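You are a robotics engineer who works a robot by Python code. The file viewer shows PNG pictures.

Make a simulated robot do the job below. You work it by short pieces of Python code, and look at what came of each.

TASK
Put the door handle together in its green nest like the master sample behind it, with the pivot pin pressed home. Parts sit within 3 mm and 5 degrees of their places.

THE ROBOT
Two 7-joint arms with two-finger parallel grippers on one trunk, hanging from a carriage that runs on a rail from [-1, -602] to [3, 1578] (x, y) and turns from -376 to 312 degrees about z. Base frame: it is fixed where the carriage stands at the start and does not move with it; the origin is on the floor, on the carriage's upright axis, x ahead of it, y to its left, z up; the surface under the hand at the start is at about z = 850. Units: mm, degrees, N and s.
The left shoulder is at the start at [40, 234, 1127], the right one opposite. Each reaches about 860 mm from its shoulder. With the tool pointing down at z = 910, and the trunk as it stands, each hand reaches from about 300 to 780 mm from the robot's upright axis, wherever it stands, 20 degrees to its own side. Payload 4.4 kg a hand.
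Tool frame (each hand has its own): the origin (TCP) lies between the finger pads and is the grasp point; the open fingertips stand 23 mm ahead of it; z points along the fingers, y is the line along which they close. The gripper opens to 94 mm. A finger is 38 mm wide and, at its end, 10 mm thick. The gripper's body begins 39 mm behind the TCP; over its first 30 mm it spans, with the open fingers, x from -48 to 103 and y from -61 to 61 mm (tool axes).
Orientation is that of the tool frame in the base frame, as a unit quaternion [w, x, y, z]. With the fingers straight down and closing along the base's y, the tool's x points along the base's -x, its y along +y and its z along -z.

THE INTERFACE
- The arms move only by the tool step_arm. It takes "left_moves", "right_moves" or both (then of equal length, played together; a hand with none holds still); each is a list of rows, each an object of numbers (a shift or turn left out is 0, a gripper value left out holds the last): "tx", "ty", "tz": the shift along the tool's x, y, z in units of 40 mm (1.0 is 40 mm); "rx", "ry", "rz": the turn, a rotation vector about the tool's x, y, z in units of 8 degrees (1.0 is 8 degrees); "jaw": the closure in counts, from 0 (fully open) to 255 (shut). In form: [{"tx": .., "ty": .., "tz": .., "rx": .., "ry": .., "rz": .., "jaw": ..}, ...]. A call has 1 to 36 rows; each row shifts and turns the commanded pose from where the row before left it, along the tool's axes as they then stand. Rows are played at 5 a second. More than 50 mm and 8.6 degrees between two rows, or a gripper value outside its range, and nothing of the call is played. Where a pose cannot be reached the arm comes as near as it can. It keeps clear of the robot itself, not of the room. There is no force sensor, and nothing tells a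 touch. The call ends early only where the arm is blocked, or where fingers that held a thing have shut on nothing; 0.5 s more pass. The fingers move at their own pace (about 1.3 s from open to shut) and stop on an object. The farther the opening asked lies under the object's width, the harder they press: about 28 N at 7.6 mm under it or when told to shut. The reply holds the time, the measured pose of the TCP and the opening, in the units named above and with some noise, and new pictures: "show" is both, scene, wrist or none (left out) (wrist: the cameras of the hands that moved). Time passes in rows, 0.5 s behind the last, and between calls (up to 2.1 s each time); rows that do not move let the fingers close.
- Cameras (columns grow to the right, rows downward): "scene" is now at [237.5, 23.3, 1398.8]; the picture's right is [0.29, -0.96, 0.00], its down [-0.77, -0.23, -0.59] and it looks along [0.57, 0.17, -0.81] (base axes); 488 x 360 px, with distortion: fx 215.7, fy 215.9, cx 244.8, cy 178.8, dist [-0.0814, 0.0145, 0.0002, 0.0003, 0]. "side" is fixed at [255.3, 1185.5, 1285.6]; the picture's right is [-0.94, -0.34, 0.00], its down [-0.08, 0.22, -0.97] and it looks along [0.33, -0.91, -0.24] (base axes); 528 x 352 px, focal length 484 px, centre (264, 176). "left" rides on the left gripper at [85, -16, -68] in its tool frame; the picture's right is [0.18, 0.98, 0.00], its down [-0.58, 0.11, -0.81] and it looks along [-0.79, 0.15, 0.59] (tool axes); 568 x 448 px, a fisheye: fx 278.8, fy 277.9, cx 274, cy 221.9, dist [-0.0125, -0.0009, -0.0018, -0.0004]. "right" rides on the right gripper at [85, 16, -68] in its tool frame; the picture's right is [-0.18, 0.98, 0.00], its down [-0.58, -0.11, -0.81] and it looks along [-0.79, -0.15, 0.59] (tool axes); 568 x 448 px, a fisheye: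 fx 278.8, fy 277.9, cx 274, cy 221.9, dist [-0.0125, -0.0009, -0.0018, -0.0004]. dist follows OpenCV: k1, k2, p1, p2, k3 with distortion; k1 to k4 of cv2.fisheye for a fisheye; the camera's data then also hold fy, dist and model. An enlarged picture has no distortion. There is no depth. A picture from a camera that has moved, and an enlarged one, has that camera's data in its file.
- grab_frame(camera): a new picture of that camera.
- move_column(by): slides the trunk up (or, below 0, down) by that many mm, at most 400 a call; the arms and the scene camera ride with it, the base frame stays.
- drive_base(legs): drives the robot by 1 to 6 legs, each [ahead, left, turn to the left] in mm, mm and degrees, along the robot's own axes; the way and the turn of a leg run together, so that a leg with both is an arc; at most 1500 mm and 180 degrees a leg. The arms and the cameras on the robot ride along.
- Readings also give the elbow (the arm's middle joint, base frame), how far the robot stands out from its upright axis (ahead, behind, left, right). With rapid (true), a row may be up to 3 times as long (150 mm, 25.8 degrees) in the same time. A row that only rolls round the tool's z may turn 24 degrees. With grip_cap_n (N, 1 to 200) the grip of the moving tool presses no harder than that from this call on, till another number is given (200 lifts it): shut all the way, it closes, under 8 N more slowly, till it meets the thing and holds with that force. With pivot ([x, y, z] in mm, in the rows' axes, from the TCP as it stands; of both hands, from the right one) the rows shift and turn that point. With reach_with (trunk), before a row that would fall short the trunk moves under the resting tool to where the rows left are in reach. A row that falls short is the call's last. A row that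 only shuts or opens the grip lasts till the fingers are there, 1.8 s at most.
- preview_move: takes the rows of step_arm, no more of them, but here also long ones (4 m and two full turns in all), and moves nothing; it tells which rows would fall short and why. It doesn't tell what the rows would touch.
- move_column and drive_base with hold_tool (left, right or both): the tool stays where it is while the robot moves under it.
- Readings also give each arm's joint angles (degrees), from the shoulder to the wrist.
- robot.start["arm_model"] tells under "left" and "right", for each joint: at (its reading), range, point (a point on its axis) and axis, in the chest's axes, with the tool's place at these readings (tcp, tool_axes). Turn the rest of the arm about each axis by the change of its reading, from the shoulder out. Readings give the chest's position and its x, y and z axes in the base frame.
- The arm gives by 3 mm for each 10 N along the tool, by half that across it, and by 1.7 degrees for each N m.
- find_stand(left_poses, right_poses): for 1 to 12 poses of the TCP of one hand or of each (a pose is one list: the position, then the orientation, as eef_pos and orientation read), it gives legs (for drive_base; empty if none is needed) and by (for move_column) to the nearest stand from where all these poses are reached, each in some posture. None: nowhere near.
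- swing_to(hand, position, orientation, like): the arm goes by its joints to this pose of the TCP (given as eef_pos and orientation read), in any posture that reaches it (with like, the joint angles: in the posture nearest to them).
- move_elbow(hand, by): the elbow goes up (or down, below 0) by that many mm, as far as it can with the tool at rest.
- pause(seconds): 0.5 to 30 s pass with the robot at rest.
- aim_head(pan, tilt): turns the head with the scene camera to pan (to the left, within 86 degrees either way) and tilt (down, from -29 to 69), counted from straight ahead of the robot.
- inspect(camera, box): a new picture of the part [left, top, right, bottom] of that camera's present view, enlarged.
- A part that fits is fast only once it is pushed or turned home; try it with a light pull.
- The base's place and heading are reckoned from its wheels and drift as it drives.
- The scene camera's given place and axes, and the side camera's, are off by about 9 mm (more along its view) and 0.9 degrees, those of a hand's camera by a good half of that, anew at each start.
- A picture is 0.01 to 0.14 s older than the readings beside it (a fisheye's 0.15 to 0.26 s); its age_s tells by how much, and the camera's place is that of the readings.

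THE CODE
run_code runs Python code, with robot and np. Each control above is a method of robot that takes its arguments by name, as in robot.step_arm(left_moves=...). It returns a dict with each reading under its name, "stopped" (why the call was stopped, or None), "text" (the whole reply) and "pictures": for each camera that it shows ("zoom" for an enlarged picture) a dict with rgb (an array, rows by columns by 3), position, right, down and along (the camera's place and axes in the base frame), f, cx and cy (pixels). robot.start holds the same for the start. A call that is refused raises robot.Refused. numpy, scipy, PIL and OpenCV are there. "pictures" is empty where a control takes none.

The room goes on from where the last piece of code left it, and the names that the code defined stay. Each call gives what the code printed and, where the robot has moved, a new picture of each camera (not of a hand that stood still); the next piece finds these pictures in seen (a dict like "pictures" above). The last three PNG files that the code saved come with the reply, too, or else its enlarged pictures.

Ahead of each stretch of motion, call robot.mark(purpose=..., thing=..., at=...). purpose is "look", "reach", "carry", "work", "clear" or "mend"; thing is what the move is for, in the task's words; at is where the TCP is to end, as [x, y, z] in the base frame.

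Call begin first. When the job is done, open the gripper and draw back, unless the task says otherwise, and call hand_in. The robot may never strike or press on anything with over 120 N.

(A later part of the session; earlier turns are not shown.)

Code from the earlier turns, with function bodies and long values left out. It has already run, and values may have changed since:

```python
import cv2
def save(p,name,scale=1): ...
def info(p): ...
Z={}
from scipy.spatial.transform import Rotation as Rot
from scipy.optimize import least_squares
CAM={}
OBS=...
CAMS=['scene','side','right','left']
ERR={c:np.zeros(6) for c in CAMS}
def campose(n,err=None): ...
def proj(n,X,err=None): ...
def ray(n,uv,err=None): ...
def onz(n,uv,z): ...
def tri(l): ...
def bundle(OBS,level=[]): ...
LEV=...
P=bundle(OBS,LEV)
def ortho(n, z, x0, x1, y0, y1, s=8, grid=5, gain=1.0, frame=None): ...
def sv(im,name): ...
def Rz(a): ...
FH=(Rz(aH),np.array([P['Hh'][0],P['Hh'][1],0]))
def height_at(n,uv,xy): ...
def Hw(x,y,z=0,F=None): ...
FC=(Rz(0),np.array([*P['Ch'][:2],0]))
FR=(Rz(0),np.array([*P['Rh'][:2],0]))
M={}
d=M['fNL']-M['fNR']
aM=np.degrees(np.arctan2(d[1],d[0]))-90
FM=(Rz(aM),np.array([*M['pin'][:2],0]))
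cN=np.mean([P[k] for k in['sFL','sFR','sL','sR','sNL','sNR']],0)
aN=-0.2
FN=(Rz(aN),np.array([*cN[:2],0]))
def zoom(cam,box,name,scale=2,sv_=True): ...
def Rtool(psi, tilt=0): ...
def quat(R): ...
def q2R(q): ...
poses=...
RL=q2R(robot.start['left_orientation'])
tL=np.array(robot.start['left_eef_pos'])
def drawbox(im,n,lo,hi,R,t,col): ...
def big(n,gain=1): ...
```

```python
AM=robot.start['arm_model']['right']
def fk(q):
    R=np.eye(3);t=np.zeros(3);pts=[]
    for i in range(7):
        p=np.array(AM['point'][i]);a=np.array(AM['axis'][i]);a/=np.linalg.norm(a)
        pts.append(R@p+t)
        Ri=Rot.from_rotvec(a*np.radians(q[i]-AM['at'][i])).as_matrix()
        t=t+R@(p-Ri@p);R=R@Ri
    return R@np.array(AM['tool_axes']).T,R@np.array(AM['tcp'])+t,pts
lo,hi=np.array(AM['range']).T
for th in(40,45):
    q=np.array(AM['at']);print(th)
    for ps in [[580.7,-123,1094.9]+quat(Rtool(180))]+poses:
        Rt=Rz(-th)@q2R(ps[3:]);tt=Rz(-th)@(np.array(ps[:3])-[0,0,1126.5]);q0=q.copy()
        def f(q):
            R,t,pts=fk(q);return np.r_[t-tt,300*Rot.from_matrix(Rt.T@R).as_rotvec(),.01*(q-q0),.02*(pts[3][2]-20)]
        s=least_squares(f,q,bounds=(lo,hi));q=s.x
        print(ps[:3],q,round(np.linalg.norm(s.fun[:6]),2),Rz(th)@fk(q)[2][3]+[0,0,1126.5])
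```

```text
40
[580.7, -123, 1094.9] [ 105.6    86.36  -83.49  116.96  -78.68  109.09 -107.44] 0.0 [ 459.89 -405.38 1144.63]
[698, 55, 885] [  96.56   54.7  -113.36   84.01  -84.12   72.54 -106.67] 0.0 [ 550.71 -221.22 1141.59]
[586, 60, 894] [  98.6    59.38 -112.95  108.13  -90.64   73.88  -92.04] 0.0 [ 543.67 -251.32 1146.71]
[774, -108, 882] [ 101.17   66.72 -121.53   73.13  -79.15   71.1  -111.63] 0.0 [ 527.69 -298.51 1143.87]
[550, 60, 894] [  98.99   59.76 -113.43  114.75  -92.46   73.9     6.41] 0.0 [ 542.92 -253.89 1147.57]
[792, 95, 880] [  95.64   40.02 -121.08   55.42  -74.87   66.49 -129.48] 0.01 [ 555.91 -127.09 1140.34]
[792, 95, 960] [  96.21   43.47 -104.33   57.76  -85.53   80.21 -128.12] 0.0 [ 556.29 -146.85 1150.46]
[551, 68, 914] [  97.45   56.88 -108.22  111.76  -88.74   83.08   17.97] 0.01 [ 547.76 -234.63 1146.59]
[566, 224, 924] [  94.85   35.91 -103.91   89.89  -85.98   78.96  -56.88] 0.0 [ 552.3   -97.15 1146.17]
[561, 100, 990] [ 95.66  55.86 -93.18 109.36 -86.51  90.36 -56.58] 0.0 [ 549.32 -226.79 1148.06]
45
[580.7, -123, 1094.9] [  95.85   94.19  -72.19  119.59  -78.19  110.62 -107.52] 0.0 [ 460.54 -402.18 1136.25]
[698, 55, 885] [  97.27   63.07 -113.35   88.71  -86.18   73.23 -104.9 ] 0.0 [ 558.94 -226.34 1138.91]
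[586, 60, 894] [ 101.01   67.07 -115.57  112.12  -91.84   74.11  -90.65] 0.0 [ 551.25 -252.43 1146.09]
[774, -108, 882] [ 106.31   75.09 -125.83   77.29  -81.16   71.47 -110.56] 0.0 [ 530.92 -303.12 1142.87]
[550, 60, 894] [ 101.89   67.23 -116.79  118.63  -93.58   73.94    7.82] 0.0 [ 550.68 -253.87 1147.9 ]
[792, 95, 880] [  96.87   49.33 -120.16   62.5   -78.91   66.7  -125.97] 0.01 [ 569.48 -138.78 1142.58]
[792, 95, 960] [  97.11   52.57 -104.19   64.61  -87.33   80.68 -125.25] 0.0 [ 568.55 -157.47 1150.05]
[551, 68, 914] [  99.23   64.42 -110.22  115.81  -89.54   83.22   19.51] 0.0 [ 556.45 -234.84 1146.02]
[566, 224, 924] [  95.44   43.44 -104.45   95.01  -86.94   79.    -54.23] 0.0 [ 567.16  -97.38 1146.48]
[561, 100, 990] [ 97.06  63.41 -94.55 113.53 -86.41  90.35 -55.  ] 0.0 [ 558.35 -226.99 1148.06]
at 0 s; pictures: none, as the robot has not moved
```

```python
robot.mark(purpose='reach',thing='door handle housing',at=[698,55,883])
r=robot.drive_base(legs=[[0,0,40]],hold_tool='right');print(r['text'])
robot.mark(purpose='look',thing='green nest and door handle parts',at=r['right_eef_pos'])
r=robot.aim_head(pan=-42,tilt=54);print(r['text']);print(info(r['pictures']['scene']))
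```

```text
time_s: 6.3
left_eef_pos: [223.7, 601.1, 1103.8]
left_orientation: [0.001, -0.341, 0.94, 0.0]
left_finger_gap: 94.0
left_joint angles: [94.3, 49.2, -73.8, 89.7, 92.9, -109.4, 41.5]
left_elbow: [-81.1, 579.0, 1156.7]
right_eef_pos: [579.7, -125.7, 1096.0]
right_orientation: [0.001, 0.002, 1.0, 0.002]
right_finger_gap: 94.1
right_joint angles: [102.4, 86.4, -80.2, 117.0, -78.8, 109.1, -107.5]
right_elbow: [456.5, -406.1, 1144.6]
trunk travel left (down, up): [-264.0, 506.0]
robot x, y, heading: [1.8, 0.9, 39.9]
stands out: [611.0, 94.0, 576.0, 675.0]
chest position: [0.3, -0.5, 1126.9]
chest axes: [[0.7686, 0.6397, -0.0001], [-0.6397, 0.7686, -0.0001], [0.0, 0.0001, 1.0]]
head pan, tilt: [16.8, 53.8]
time_s: 7.9
left_eef_pos: [223.8, 601.2, 1103.9]
left_orientation: [0.001, -0.341, 0.94, 0.0]
left_finger_gap: 94.0
left_joint angles: [94.3, 49.1, -73.8, 89.7, 92.9, -109.4, 41.5]
left_elbow: [-81.1, 579.0, 1156.7]
right_eef_pos: [579.8, -125.3, 1096.0]
right_orientation: [0.001, 0.002, 1.0, 0.002]
right_finger_gap: 94.1
right_joint angles: [102.4, 86.4, -80.2, 117.0, -78.8, 109.1, -107.5]
right_elbow: [456.5, -406.1, 1144.6]
trunk travel left (down, up): [-264.0, 506.0]
robot x, y, heading: [1.8, 0.9, 39.9]
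stands out: [611.0, 94.0, 576.0, 675.0]
chest position: [0.3, -0.4, 1126.9]
chest axes: [[0.7686, 0.6397, 0.0], [-0.6397, 0.7686, 0.0], [0.0, 0.0, 1.0]]
head pan, tilt: [-42.0, 54.0]
{'position': [203.6, 99.2, 1398.9], 'right': [-0.0392, -0.9992, 0.0], 'down': [-0.8081, 0.0317, -0.5882], 'along': [0.5877, -0.0231, -0.8087], 'f': 215.7, 'cx': 244.8, 'cy': 178.8, 'fy': 215.9, 'dist': [-0.0814, 0.0145, 0.0002, 0.0003, 0.0], 'model': 'radial', 'age_s': 0.026}
at 8 s; pictures: scene, left, side
```

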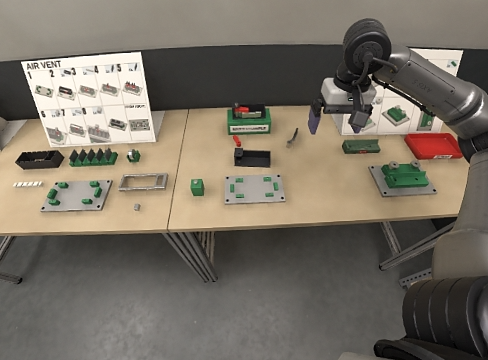

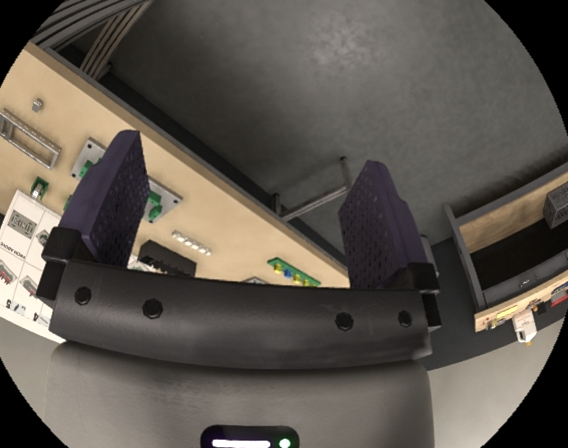

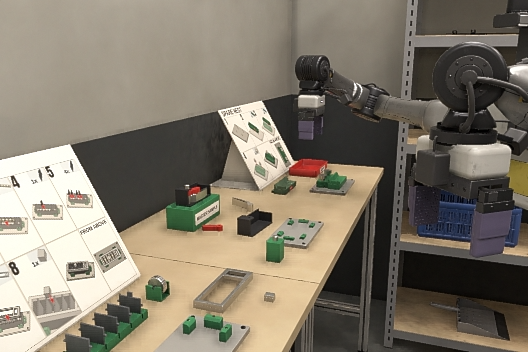

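```python
LAST=r
VIEWS={}  # id -> dict(cam,R,t,epoch,obs{name:unit dir in camera})
def nomR(p):
    R=np.array([p['right'],p['down'],p['along']],float).T;U,_,Vt=np.linalg.svd(R);return U@Vt
def camdir(n,uv):
    p=Z[n];d=np.array([(uv[0]/2-p['cx'])/p['f'],(uv[1]/2-p['cy'])/p['f'],1]);return d/np.linalg.norm(d)
VID={}
def addobs(n,k,uv,vid=None,w=1.):
    vid=vid or VID[n]
    if vid not in VIEWS: VIEWS[vid]=dict(cam=CAM[n],R=nomR(Z[n]),t=np.array(Z[n]['position'],float),epoch=0 if vid.endswith('@0') else 1,obs={},e=np.zeros(6))
    VIEWS[vid]['obs'][k]=(camdir(n,uv),w)
for n in Z: VID[n]=CAM[n]+'@0'
for n,o in OBS.items():
    for k,uv in o.items(): addobs(n,k,uv,w=.5)
DRIFT=np.zeros(3)
def fullpose(R,t,e,epoch,drift,ev,cam):
    t=t+R@(e[:3]+ev[:3]);R=R@Rot.from_rotvec(np.radians(e[3:]+ev[3:])).as_matrix()
    if epoch==0:
        D=Rz(drift[2]);R=D@R;t=D@t+[drift[0],drift[1],0]
    return R,t
def campose(n,err=None):
    p=Z[n];vid=VID[n];ev=VIEWS[vid]['e'] if vid in VIEWS else np.zeros(6)
    return fullpose(nomR(p),np.array(p['position'],float),ERR[CAM[n]],0 if vid.endswith('@0') else 1,DRIFT,ev,CAM[n])
def vidnow(cam): return 'side@0' if cam=='side' else '%s@%.1f'%(cam,LAST['time_s'])
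def zoom(cam,box,name,scale=2,sv_=True):
    p=robot.inspect(camera=cam,box=[int(round(b)) for b in box])['pictures']['zoom'];Z[name]=p;CAM[name]=cam;VID[name]=vidnow(cam)
    if sv_: save(p,name+'.png',scale)
    return p
FULL={}
def full(cam):
    n='full_'+vidnow(cam)
    if n not in Z or cam=='side':
        Z[n]=robot.grab_frame(camera=cam)['pictures'][cam];CAM[n]=cam;VID[n]=vidnow(cam)
    return n
def rawproj(cam,X):
    n=full(cam);p=Z[n];R,t=campose(n);x=(np.atleast_2d(X)-t)@R
    if p.get('model')=='fisheye':
        rr=np.hypot(x[:,0],x[:,1]);th=np.arctan2(rr,x[:,2]);k=p['dist'];td=th*(1+k[0]*th**2+k[1]*th**4+k[2]*th**6+k[3]*th**8)
        a=x[:,:2]/rr[:,None]*td[:,None]
    else:
        a=x[:,:2]/x[:,2:];k=p.get('dist',[0,0]);r2=(a**2).sum(1)[:,None];a=a*(1+k[0]*r2+k[1]*r2**2)
    return a*[p['f'],p.get('fy',p['f'])]+[p['cx'],p['cy']]
def zoomat(cam,X,rad,name,sv_=True,minpx=14):
    X=np.array(X,float);pts=X+rad*np.r_[np.eye(3),-np.eye(3)];uv=rawproj(cam,pts);c=rawproj(cam,X)[0];H,W=Z[full(cam)]['rgb'].shape[:2]
    if not(2<c[0]<W-2 and 2<c[1]<H-2): return None
    h=np.maximum(np.abs(uv-c).max(0),minpx)
    return zoom(cam,[max(c[0]-h[0],0),max(c[1]-h[1],0),min(c[0]+h[0],W),min(c[1]+h[1],H)],name,sv_=sv_)
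from scipy import ndimage as ndi
def blob(n,X,half=9,s=14,rad=4):
    im=ortho(n,X[2],X[0]-half,X[0]+half,X[1]-half,X[1]+half,s=s,grid=0)
    g=im.max(2).astype(float);g[g==0]=np.median(g)
    sm=ndi.gaussian_filter(g,rad*s*.5);i,j=np.unravel_index(np.argmin(sm),sm.shape)
    for it in range(2):
        I,J=np.indices(g.shape);rr=np.hypot(I-i,J-j)/s
        dark=np.median(g[rr<rad*.8]);br=np.median(g[(rr>rad*1.3)&(rr<rad*1.6)])
        m=ndi.binary_fill_holes((g<(dark+br)/2)&(rr<rad*1.6));m=ndi.binary_opening(m,iterations=4);L,_=ndi.label(m)
        m=L==L[int(i),int(j)];i,j=ndi.center_of_mass(m)
    Y=np.array([X[0]+half-(i+.5)/s,X[1]+half-(j+.5)/s,X[2]]);rr=np.sqrt(m.sum()/np.pi)/s
    im[m^ndi.binary_erosion(m)]=(0,255,0)
    return Y,rr,im
BL={'cFL':3.5,'cFR':3.5,'cNL':3.5,'cNR':3.5,'Ch':2.8,'Rh':2.8}
for k in['FL','FR','NL','NR']: P['c'+k]=P['b'+k]-[0,0,1]
def montage(ims,name,cols=6):
    if not ims: return
    h=max(i.shape[0] for i in ims);w=max(i.shape[1] for i in ims);cols=min(cols,len(ims));out=np.zeros((h*((len(ims)-1)//cols+1),w*cols,3),np.uint8)
    for a,i in enumerate(ims): out[a//cols*h:a//cols*h+i.shape[0],a%cols*w:a%cols*w+i.shape[1]]=i
    sv(out,name)
def meas(n,k,ims):
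    Y,rr,im=blob(n,P[k],rad=BL[k],s=11);ok=abs(rr/BL[k]-1)<.3
    cv2.putText(im,'%s %s %s'%(VID[n],k,ok),(2,12),0,.4,(255,255,0),1);ims.append(im);print(VID[n],k,Y-P[k],round(rr,2),ok)
    if ok: addobs(n,k,proj(n,Y))
def look(cam,keys,ims):
    for k in keys:
        n='%s_%s'%(k,vidnow(cam))
        try:
            if zoomat(cam,P[k],13,n,sv_=False) is not None: meas(n,k,ims)
        except Exception as e: print(k,e)
ims=[]
for n,ks in(('n_s',list(BL)[:4]),('n_r',list(BL)[:4]),('all_l',list(BL)[:4]),('l_s',['Ch']),('l_r',['Ch']),('h_l',['Ch']),('r_s',['Rh']),('h_r',['Rh'])):
    for k in ks: meas(n,k,ims)
look('scene',BL,ims);look('right',BL,ims);montage(ims,'o1.png')
RT=np.array(LAST['right_eef_pos'])
zoomat('scene',RT+[0,0,-15],75,'g1_scene');zoomat('side',RT+[0,0,-15],55,'g1_side')
```

```text
scene@0 cFL [ 0.19 -0.    0.  ] 4.44 True
scene@0 cFR [ 0.3  -0.13  0.  ] 4.43 True
scene@0 cNL [ 0.01 -0.17  0.  ] 4.36 True
scene@0 cNR [ 0.24 -0.07  0.  ] 4.36 True
right@0 cFL [0.41 0.7  0.  ] 4.43 True
right@0 cFR [0.47 0.41 0.  ] 4.19 True
right@0 cNL [0.15 0.34 0.  ] 4.48 True
right@0 cNR [0.35 0.35 0.  ] 4.21 True
left@0 cFL [ 0.52 -0.3   0.  ] 4.23 True
left@0 cFR [ 0.46 -0.62  0.  ] 4.45 True
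left@0 cNL [ 0.23 -0.34  0.  ] 4.3 True
left@0 cNR [ 0.32 -0.42  0.  ] 4.5 True
scene@0 Ch [-0.15 -0.05  0.  ] 2.79 True
right@0 Ch [0.09 0.05 0.  ] 2.79 True
left@0 Ch [ 0.36 -0.27  0.  ] 2.61 True
scene@0 Rh [-0.12 -0.11  0.  ] 2.76 True
right@0 Rh [0.35 0.3  0.  ] 2.67 True
scene@7.9 cFL [-0.81 -0.48  0.  ] 4.44 True
scene@7.9 cFR [-0.82 -0.48  0.  ] 4.46 True
scene@7.9 cNL [-1.06 -0.59  0.  ] 4.38 True
scene@7.9 cNR [-0.67 -0.39  0.  ] 4.39 True
scene@7.9 Ch [-1.1  -0.51  0.  ] 2.79 True
scene@7.9 Rh [-1.52 -0.46  0.  ] 2.76 True
right@7.9 cFL [-1.55 -0.08  0.  ] 4.56 False
right@7.9 cFR [-1.22  0.08  0.  ] 4.33 True
right@7.9 Ch [-2.24  0.43  0.  ] 2.77 True
right@7.9 Rh [-2.35 -0.16  0.  ] 2.75 True
at 8 s; pictures: o1.png, g1_scene.png, g1_side.png
```

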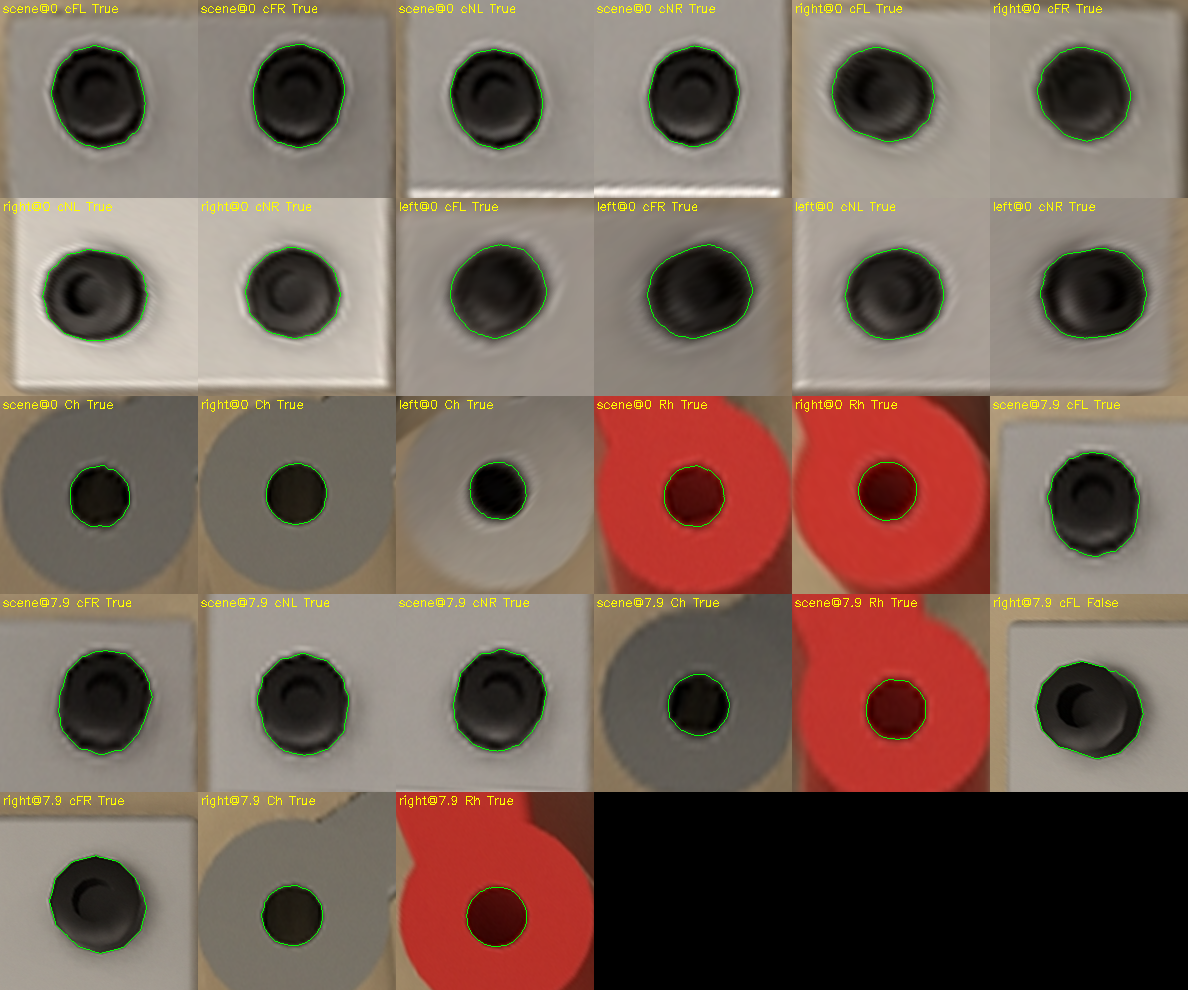

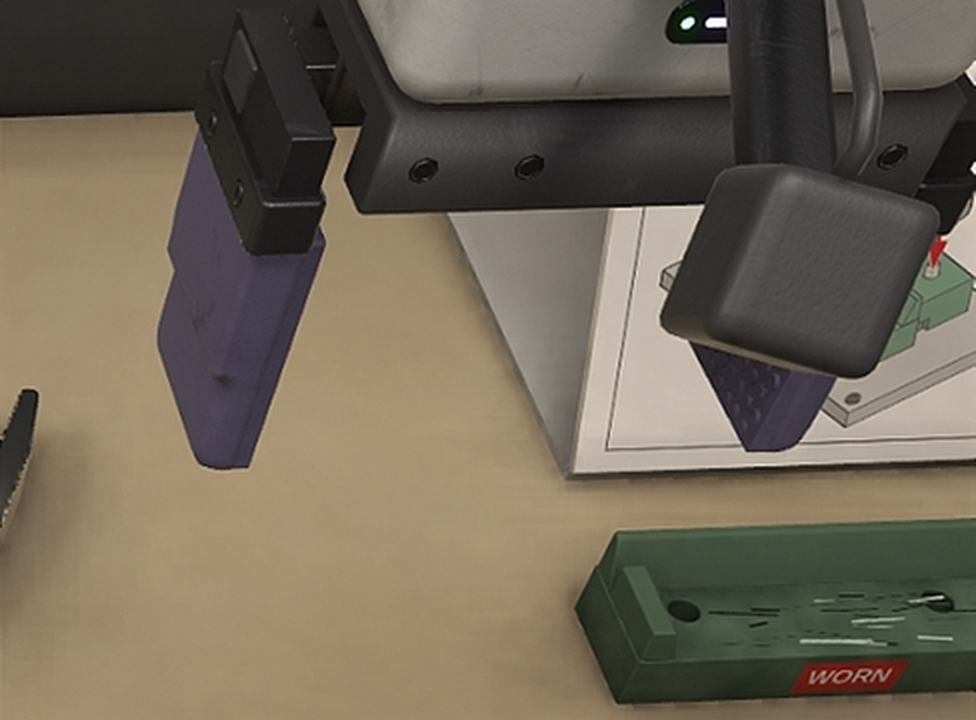

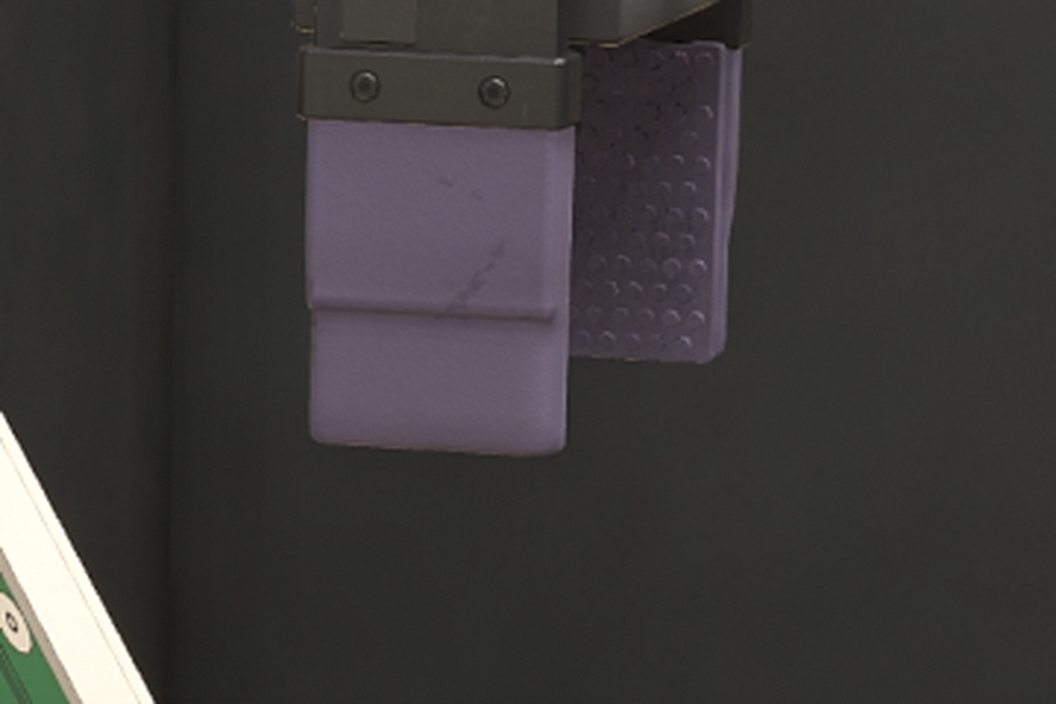

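```python
for k in['cFL','cFR','cNL','cNR']: BL[k]=4.3
LEV.append(['cFL','cFR','cNL','cNR'])
def bundle(verbose=True):
    global DRIFT
    cnt={}
    for v in VIEWS.values():
        for k in v['obs']: cnt[k]=cnt.get(k,0)+1
    names=sorted(k for k in cnt if cnt[k]>1);ix={k:i for i,k in enumerate(names)};vids=list(VIEWS);nv=len(vids)
    D=[]
    for vid in vids:
        v=VIEWS[vid];ks=[k for k in v['obs'] if k in ix]
        D.append((ks,np.array([ix[k] for k in ks],int),np.array([v['obs'][k][0] for k in ks]).reshape(-1,3),np.array([v['obs'][k][1] for k in ks])))
    def f(x,detail=False):
        err={c:x[6*i:6*i+6] for i,c in enumerate(CAMS)};dr=x[24:27];ev=x[27:27+6*nv].reshape(-1,6);X=x[27+6*nv:].reshape(-1,3);r=[]
        for j,vid in enumerate(vids):
            v=VIEWS[vid];ks,ii,dd,w=D[j];R,t=fullpose(v['R'],v['t'],err[v['cam']],v['epoch'],dr,ev[j],v['cam'])
            c=np.cross((X[ii]-t)@R,dd);r.append((c*w[:,None]/.1).ravel())
            if detail and len(ks): e=np.linalg.norm(c,axis=1);print(vid,len(ks),'rms %.2f max %.2f'%(np.sqrt((e**2).mean()),e.max()),ks[e.argmax()],ev[j])
        for c in CAMS: r.append(err[c]/(np.array([5,5,9,.5,.5,.5])*(1 if c in('scene','side') else .6)))
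        r.append(dr/[2,2,.3]);r.append((ev/[.25,.25,.25,.06,.06,.06]).ravel())
        for g in LEV:
            zz=np.array([X[ix[k],2] for k in g if k in ix]);r.append((zz-zz.mean())/.05)
        return np.concatenate(r)
    x0=np.concatenate([ERR[c] for c in CAMS]+[DRIFT]+[VIEWS[v]['e'] for v in vids]+[P[k] for k in names])
    s=least_squares(f,x0,loss='soft_l1',f_scale=2.,max_nfev=15)
    for i,c in enumerate(CAMS): ERR[c]=s.x[6*i:6*i+6]
    DRIFT=s.x[24:27]
    for j,v in enumerate(vids): VIEWS[v]['e']=s.x[27+6*j:33+6*j]
    P.update(dict(zip(names,s.x[27+6*nv:].reshape(-1,3))))
    sd=np.sqrt(np.diag(np.linalg.inv(s.jac.T@s.jac)))
    if verbose: f(s.x,True)
    print('cost',round(s.cost,1),'right',ERR['right'],'sd',sd[12:18],'scene',ERR['scene'],'drift',DRIFT,'cFL',P['cFL'],'sd',sd[27+6*nv:].reshape(-1,3)[ix['cFL']])
bundle()
def meas_pose(r=None):
    r=r or LAST;return np.array(r['right_eef_pos'],float),q2R(r['right_orientation'])
CMD=list(meas_pose())
def jawc(g): return float(np.clip(255*(1-g/94.),0,255))
def rows_from(poses,gaps=None):
    p,R=CMD;rows=[]
    for i,(p2,R2) in enumerate(poses):
        d=R.T@(np.array(p2)-p)/40;w=np.degrees(Rot.from_matrix(R.T@R2).as_rotvec())/8
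        row=dict(tx=d[0],ty=d[1],tz=d[2],rx=w[0],ry=w[1],rz=w[2]);row={k:float(v) for k,v in row.items()}
        if gaps is not None and gaps[i] is not None: row['jaw']=jawc(gaps[i])
        rows.append(row);p,R=np.array(p2,float),R2
    return rows
def path(wps,R2=None,v=32,rv=7,blend=25,rot=(0,1),nmin=2):
    # smooth path through waypoints, corners rounded; rotation spread over a share of the way
    p0,R0=CMD;R2=R0 if R2 is None else R2
    W=[p0]+[np.array(w,float) for w in wps];pts=[W[0]]
    for i in range(1,len(W)-1):
        a=W[i-1]-W[i];b=W[i+1]-W[i];la,lb=np.linalg.norm(a),np.linalg.norm(b)
        A=W[i]+a/la*min(blend,la*.5);B=W[i]+b/lb*min(blend,lb*.5)
        pts+=[(1-u)**2*A+2*u*(1-u)*W[i]+u*u*B for u in np.linspace(0,1,12)]
    pts=np.array(pts+[W[-1]]);s=np.r_[0,np.cumsum(np.linalg.norm(np.diff(pts,axis=0),axis=1)+1e-9)]
    w=Rot.from_matrix(R0.T@R2).as_rotvec();ang=np.degrees(np.linalg.norm(w))
    n=int(np.ceil(max(s[-1]/v,ang/rv/(rot[1]-rot[0]))*1.25));n=max(n,nmin)
    tt=(np.arange(n)+.5)/n;sp=np.minimum(1,np.minimum(tt,1-tt)/.2);u=np.cumsum(sp)/sp.sum()
    return [(np.array([np.interp(a*s[-1],s,pts[:,k]) for k in range(3)]),R0@Rot.from_rotvec(w*np.clip((a-rot[0])/(rot[1]-rot[0]),0,1)).as_matrix()) for a in u]
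def play(poses,gaps=None,check=True,**kw):
    global LAST
    rows=rows_from(poses,gaps)
    r=robot.step_arm(right_moves=rows,**kw);LAST=r;CMD[0],CMD[1]=np.array(poses[-1][0],float),poses[-1][1]
    p,R=meas_pose()
    print('t',r['time_s'],'rows',len(rows),'stopped',r['stopped'],'pos',p,'err',p-CMD[0],'roterr',np.degrees(Rot.from_matrix(R@CMD[1].T).as_rotvec()),'gap',r['right_finger_gap'],'q',r['right_joint angles'],'chest',r['chest position'])
    if r['stopped']: raise RuntimeError(r['text'])
    return r
def go(wps,R2=None,gap=None,gap_at=0,cap=None,**kw):
    ps=path(wps,R2,**kw);g=[None]*len(ps)
    if gap is not None: g[int(gap_at*(len(ps)-1))]=gap
    return play(ps,g,**({} if cap is None else dict(grip_cap_n=cap)))
def grip(gap,cap=None): return play([tuple(CMD)],[gap],**({} if cap is None else dict(grip_cap_n=cap)))
def housing_frame():
    d=P['HfNL']-P['HfNR'];a=np.degrees(np.arctan2(d[1],d[0]))-90
    return a,(Rz(a),np.array([*P['Hh'][:2],0]))
aH,FH=housing_frame();G=Hw(24.5,-42);print(G,aH,P['Hh'])
ps=path([[G[0]-8,G[1]-12,985],[G[0],G[1],940]],Rtool(180+aH),blend=60)
print(robot.preview_move(right_moves=rows_from(ps))['text'])
```

```text
scene@0 28 rms 0.15 max 0.37 HfNR [ 0.    0.02 -0.01 -0.02  0.02 -0.01]
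right@0 24 rms 0.21 max 0.46 HfNR [ 0.01 -0.02 -0.01  0.09  0.02 -0.04]
left@0 28 rms 0.23 max 0.63 HrNL [-0.   -0.   -0.01  0.    0.    0.01]
side@0 24 rms 0.17 max 0.37 HfNL [-0.   -0.    0.01  0.    0.    0.  ]
scene@7.9 6 rms 0.09 max 0.16 Ch [ 0.01 -0.02  0.02  0.04 -0.02  0.02]
right@7.9 3 rms 0.10 max 0.14 Ch [-0.    0.05 -0.01 -0.14 -0.03  0.05]
cost 69.8 right [-2.86  1.49  3.68 -0.01 -0.    0.14] sd [2.6  2.01 2.74 0.11 0.16 0.13] scene [-0.75 -1.27 -7.45  0.46  0.21  0.59] drift [-0.05 -0.01  0.  ] cFL [606.57 136.01 864.69] sd [2.55 1.79 3.61]
[697.59  52.6    0.  ] -5.752503858390355 [677.43  96.85 898.16]
every row is in reach
at 8 s; pictures: scene, side
```

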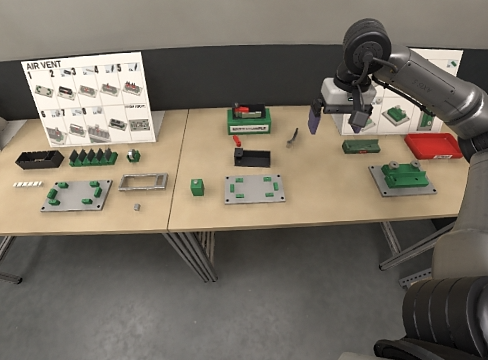

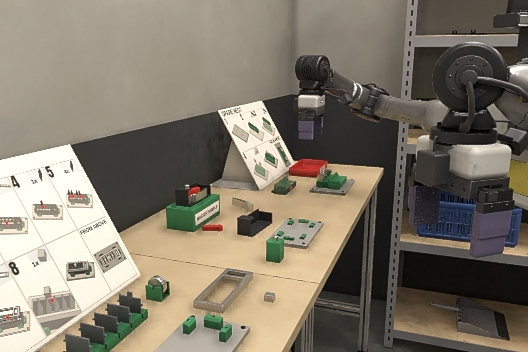

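```python
robot.mark(purpose='reach',thing='door handle housing',at=[float(G[0]),float(G[1]),886])
go([[G[0]-8,G[1]-12,985],[G[0],G[1],938]],Rtool(180+aH),gap=26,blend=60)
ims=[];look('right',BL,ims);montage(ims,'o1.png')
zoomat('right',Hw(5,-42,875),70,'h2_r');zoomat('side',CMD[0]+[0,0,-25],70,'h2_side')
```

```text
t 10.6 rows 11 stopped None pos [698.4  52.5 937.6] err [ 0.81 -0.1  -0.4 ] roterr [-0.22  0.13  0.25] gap 25.9 q [86.3, 57.0, -89.0, 84.9, -91.8, 87.9, -106.8] chest [0.4, -0.3, 1126.8]
right@10.6 cFR [1.48 3.1  0.  ] 4.48 True
right@10.6 Ch [0.14 4.18 0.  ] 2.75 True
right@10.6 Rh [-7.22 -5.03  0.  ] 2.73 True
at 11 s; pictures: scene, right, side, o1.png, h2_r.png, h2_side.png
```

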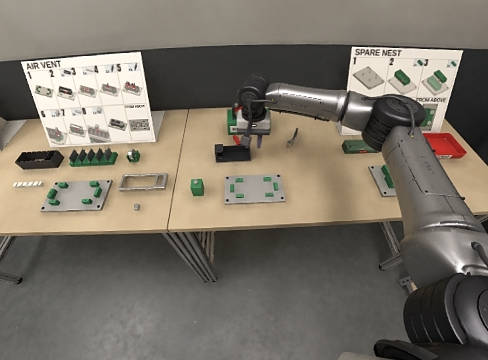

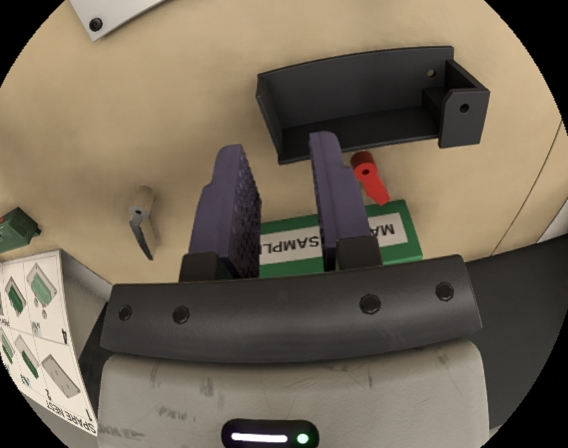

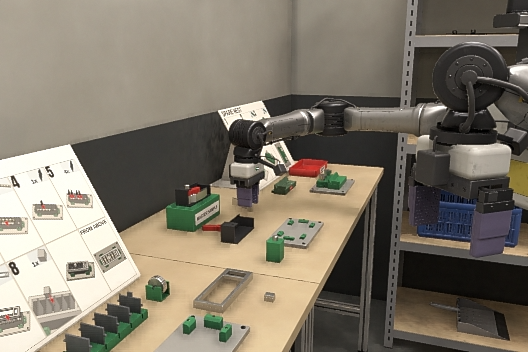

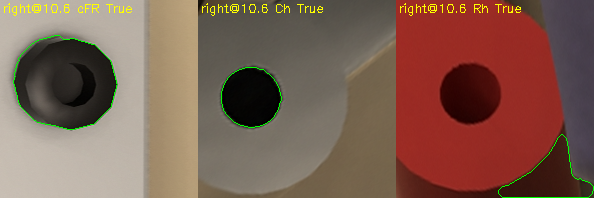

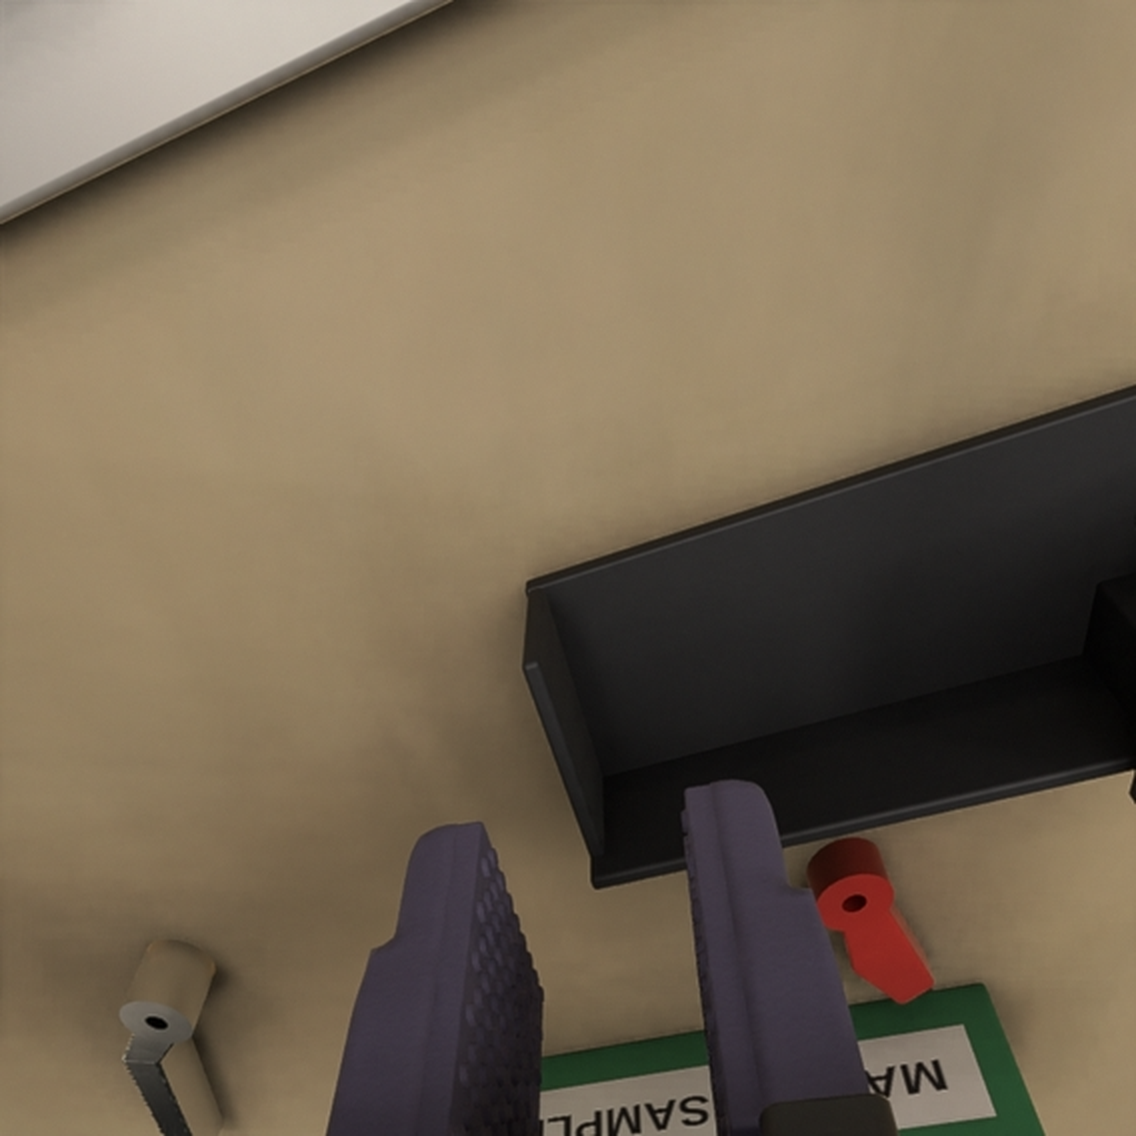

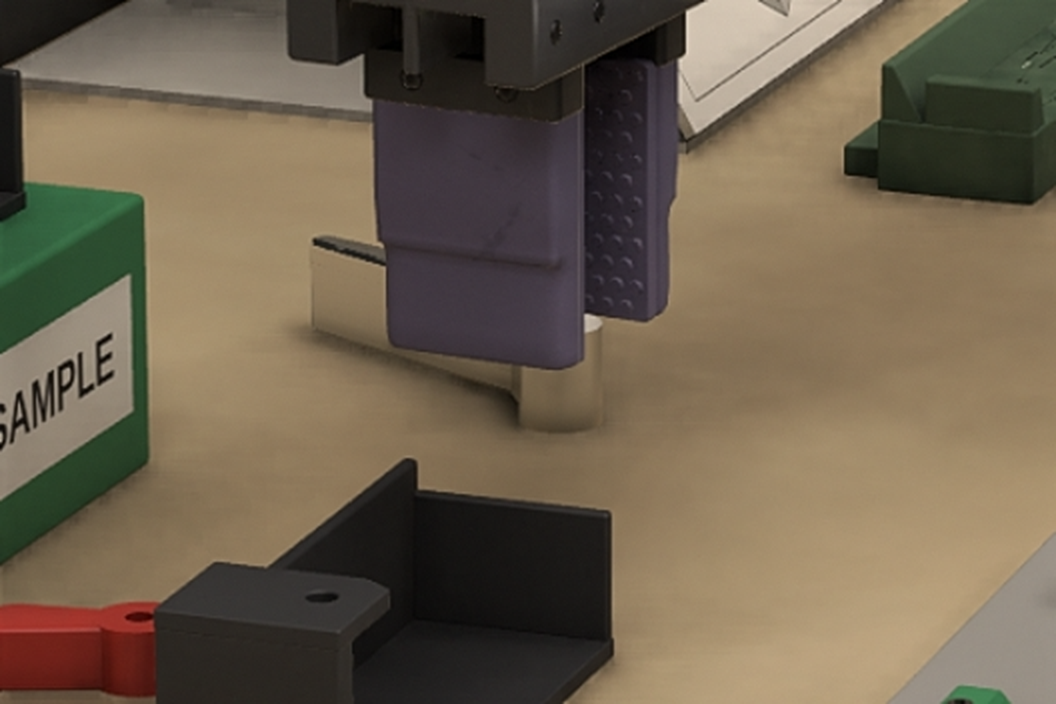

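```python
del VIEWS['right@10.6']['obs']['Rh']
def blob(n,X,half=9,s=14,rad=4,search=5.5):
    im=ortho(n,X[2],X[0]-half,X[0]+half,X[1]-half,X[1]+half,s=s,grid=0)
    g=im.max(2).astype(float);g[g==0]=np.median(g);I,J=np.indices(g.shape)
    lg=np.log(g+5);sm=ndi.gaussian_filter(lg,rad*s*.5)-ndi.gaussian_filter(lg,rad*s*1.1);sm[np.hypot(I-half*s,J-half*s)>search*s]=9
    i,j=np.unravel_index(np.argmin(sm),sm.shape)
    for it in range(2):
        rr=np.hypot(I-i,J-j)/s
        dark=np.median(g[rr<rad*.8]);br=np.median(g[(rr>rad*1.3)&(rr<rad*1.6)])
        m=ndi.binary_fill_holes((g<(dark+br)/2)&(rr<rad*1.6));m=ndi.binary_opening(m,iterations=4);L,_=ndi.label(m)
        m=L==L[int(i),int(j)];i,j=ndi.center_of_mass(m)
    Y=np.array([X[0]+half-(i+.5)/s,X[1]+half-(j+.5)/s,X[2]]);rr=np.sqrt(m.sum()/np.pi)/s
    im[m^ndi.binary_erosion(m)]=(0,255,0)
    return Y,rr,im
ims=[];look('right',['Rh'],ims)
zoom('right',[405,35,505,155],'h3_r');zoom('scene',[208,136,260,170],'h3_s');zoom('side',[195,200,270,250],'h3_side')
```

```text
right@10.6 Rh [0.46 2.26 0.  ] 2.75 True
at 11 s; pictures: h3_r.png, h3_s.png, h3_side.png
```

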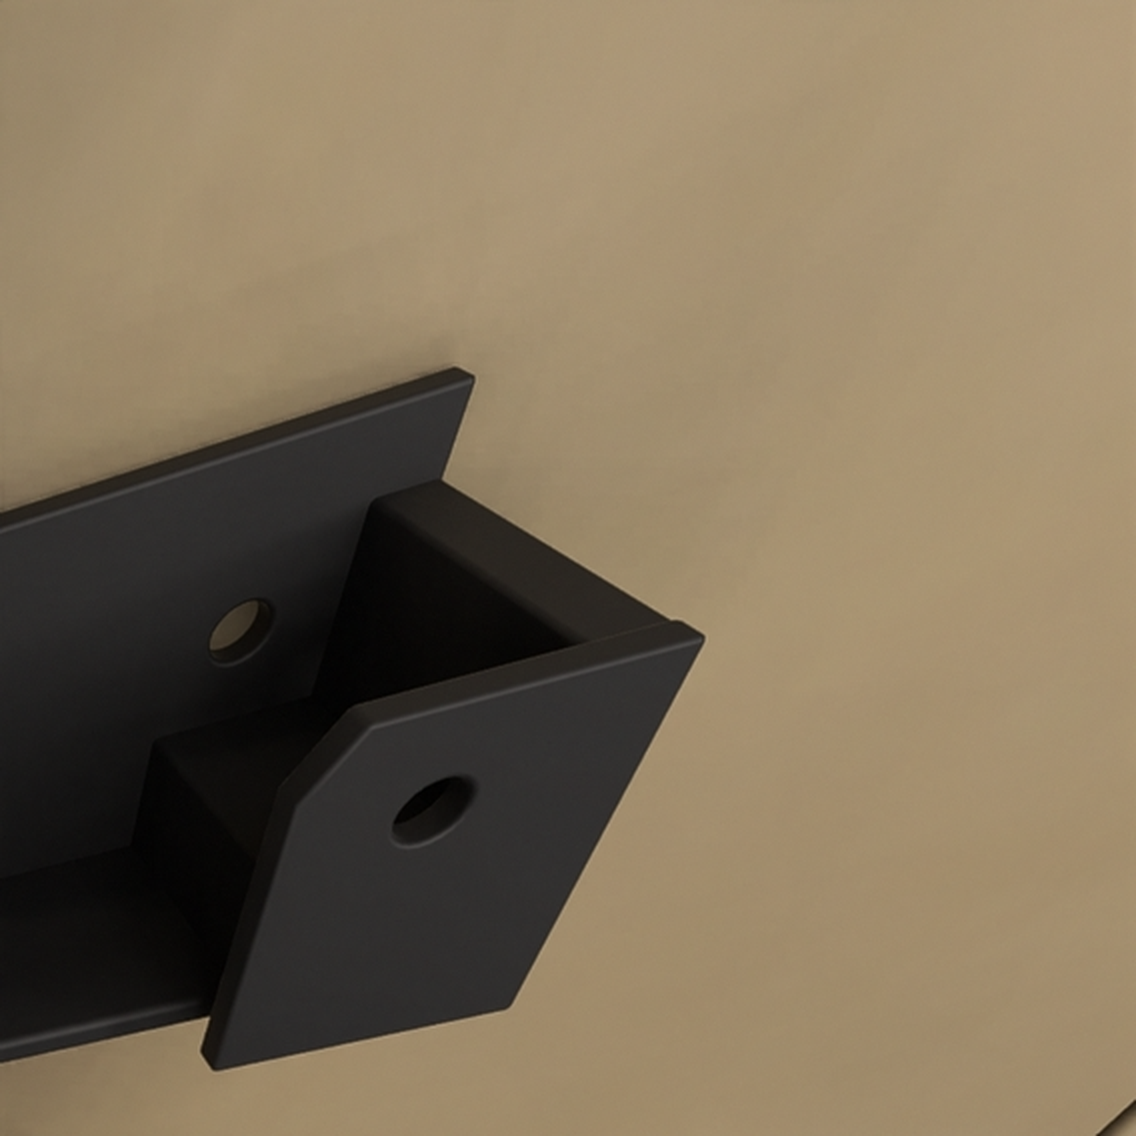

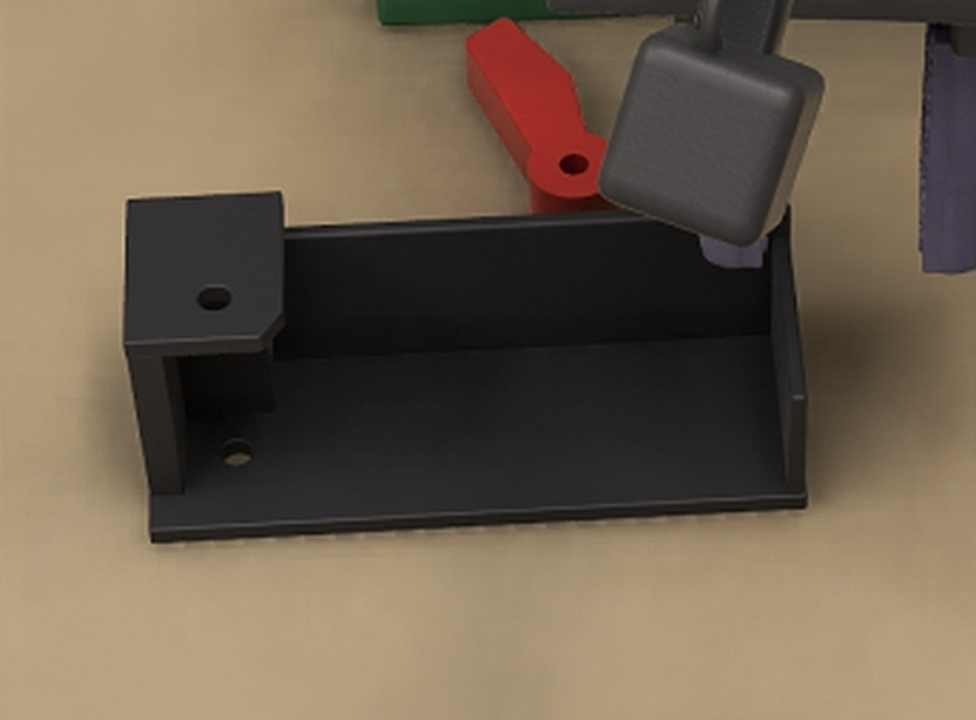

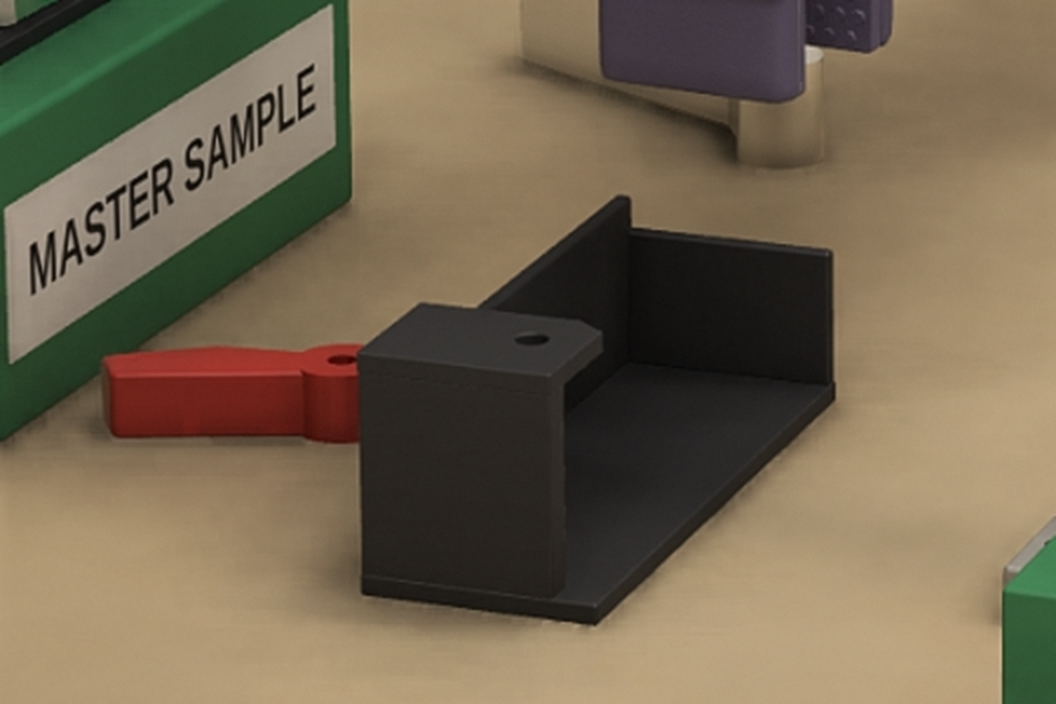

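```python
def addmany(O,w=.6):
    for k in {k for o in O.values() for k in o}:
        if k not in P: P[k]=tri([(n,o[k]) for n,o in O.items() if k in o])
    for n,o in O.items():
        for k,uv in o.items(): addobs(n,k,uv,w=w)
addmany({'h3_r':dict(Jh=(434,811),Jf=(241,632),JrFL=(511,1008),JrFR=(215,1071),JrNL=(706,638),JfNL=(475,377)),
'h2_r':dict(JfNR=(526,594),Je=(531,666)),
'h3_s':dict(Jh=(214,297),Jf=(236,451),JrFL=(127,200),JrFR=(281,191),JrNL=(123,345),JfNL=(150,531),JfNR=(808,496),Je=(798,397),Rh=(574,164)),
'h3_side':dict(Jh=(532,339),JrFL=(359,352),JrFR=(420,302),JrNL=(551,376),JfNL=(597,607),JfNR=(835,385),Je=(830,252))})
LEV.append(['Jh','JrFL','JrFR','JrNL','Hh']);LEV.append(['Jf','JfNL','JfNR','HfNL'])
ims=[];look('scene',['cFL','cFR','cNL','cNR','Ch'],ims)
bundle()
for k in P:
    if k[0] in 'JCRpc':print(k,P[k])
```

```text
scene@10.6 cFL [-0.5  -0.26  0.  ] 4.47 True
scene@10.6 cFR [-0.56 -0.19  0.  ] 4.48 True
scene@10.6 cNL [-0.61 -0.26  0.  ] 4.4 True
scene@10.6 cNR [-0.43 -0.2   0.  ] 4.42 True
scene@10.6 Ch [-0.43 -0.31  0.  ] 2.78 True
scene@0 28 rms 0.19 max 0.42 HfNR [-0.1  -0.11 -0.37 -0.02  0.03  0.02]
right@0 24 rms 0.29 max 0.53 Ct [-0.09 -0.78  0.91 -0.02  0.06 -0.12]
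left@0 28 rms 0.27 max 0.71 HfNL [ 0.02 -0.02  0.01 -0.01  0.01  0.02]
side@0 31 rms 0.34 max 0.72 JfNL [-0.02  0.01  0.02  0.    0.01 -0.  ]
scene@7.9 6 rms 0.15 max 0.25 cNR [ 0.16  0.11 -0.17  0.03 -0.05 -0.02]
right@7.9 3 rms 0.06 max 0.08 cFR [-0.42  0.15  0.05 -0.1  -0.07 -0.03]
right@10.6 11 rms 3.93 max 9.49 Rh [ 1.67 -0.64 -3.25  0.16 -0.01  0.14]
scene@10.6 14 rms 0.98 max 2.09 JfNR [-0.15  0.03  2.5   0.    0.04  0.01]
cost 945.7 right [ 2.48  5.1   0.88  0.3  -0.96 -0.23] sd [2.25 2.16 2.64 0.1  0.18 0.12] scene [-8.66  1.46 -1.61  0.72  0.97  0.6 ] drift [-0.62 -1.53  0.08] cFL [606.71 134.69 864.53] sd [2.27 1.97 2.9 ]
Ch [744.42 -83.28 875.53]
Ct [ 819.23 -127.35  874.3 ]
Rh [760.38  94.57 866.04]
pFL [582.14 238.04 897.99]
pFR [582.06 207.34 897.99]
pNL [551.27 238.24 897.99]
pNR [551.22 207.44 898.01]
pin [566.64 222.71 907.79]
cFL [606.71 134.69 864.53]
cFR [606.04 -24.7  864.56]
cNL [525.67 135.5  864.57]
cNR [524.92 -23.79 864.59]
Jh [696.18 157.22 897.8 ]
JrNL [685.99 173.13 897.8 ]
JrFR [722.15 145.2  897.77]
JfNR [680.07  53.21 857.09]
JfNL [677.82 172.56 857.1 ]
Jf [696.69 156.45 857.07]
JrFL [721.37 172.73 897.79]
Je [679.31  57.88 884.71]
at 11 s; pictures: 066_zoom.png, 067_zoom.png, 068_zoom.png
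```

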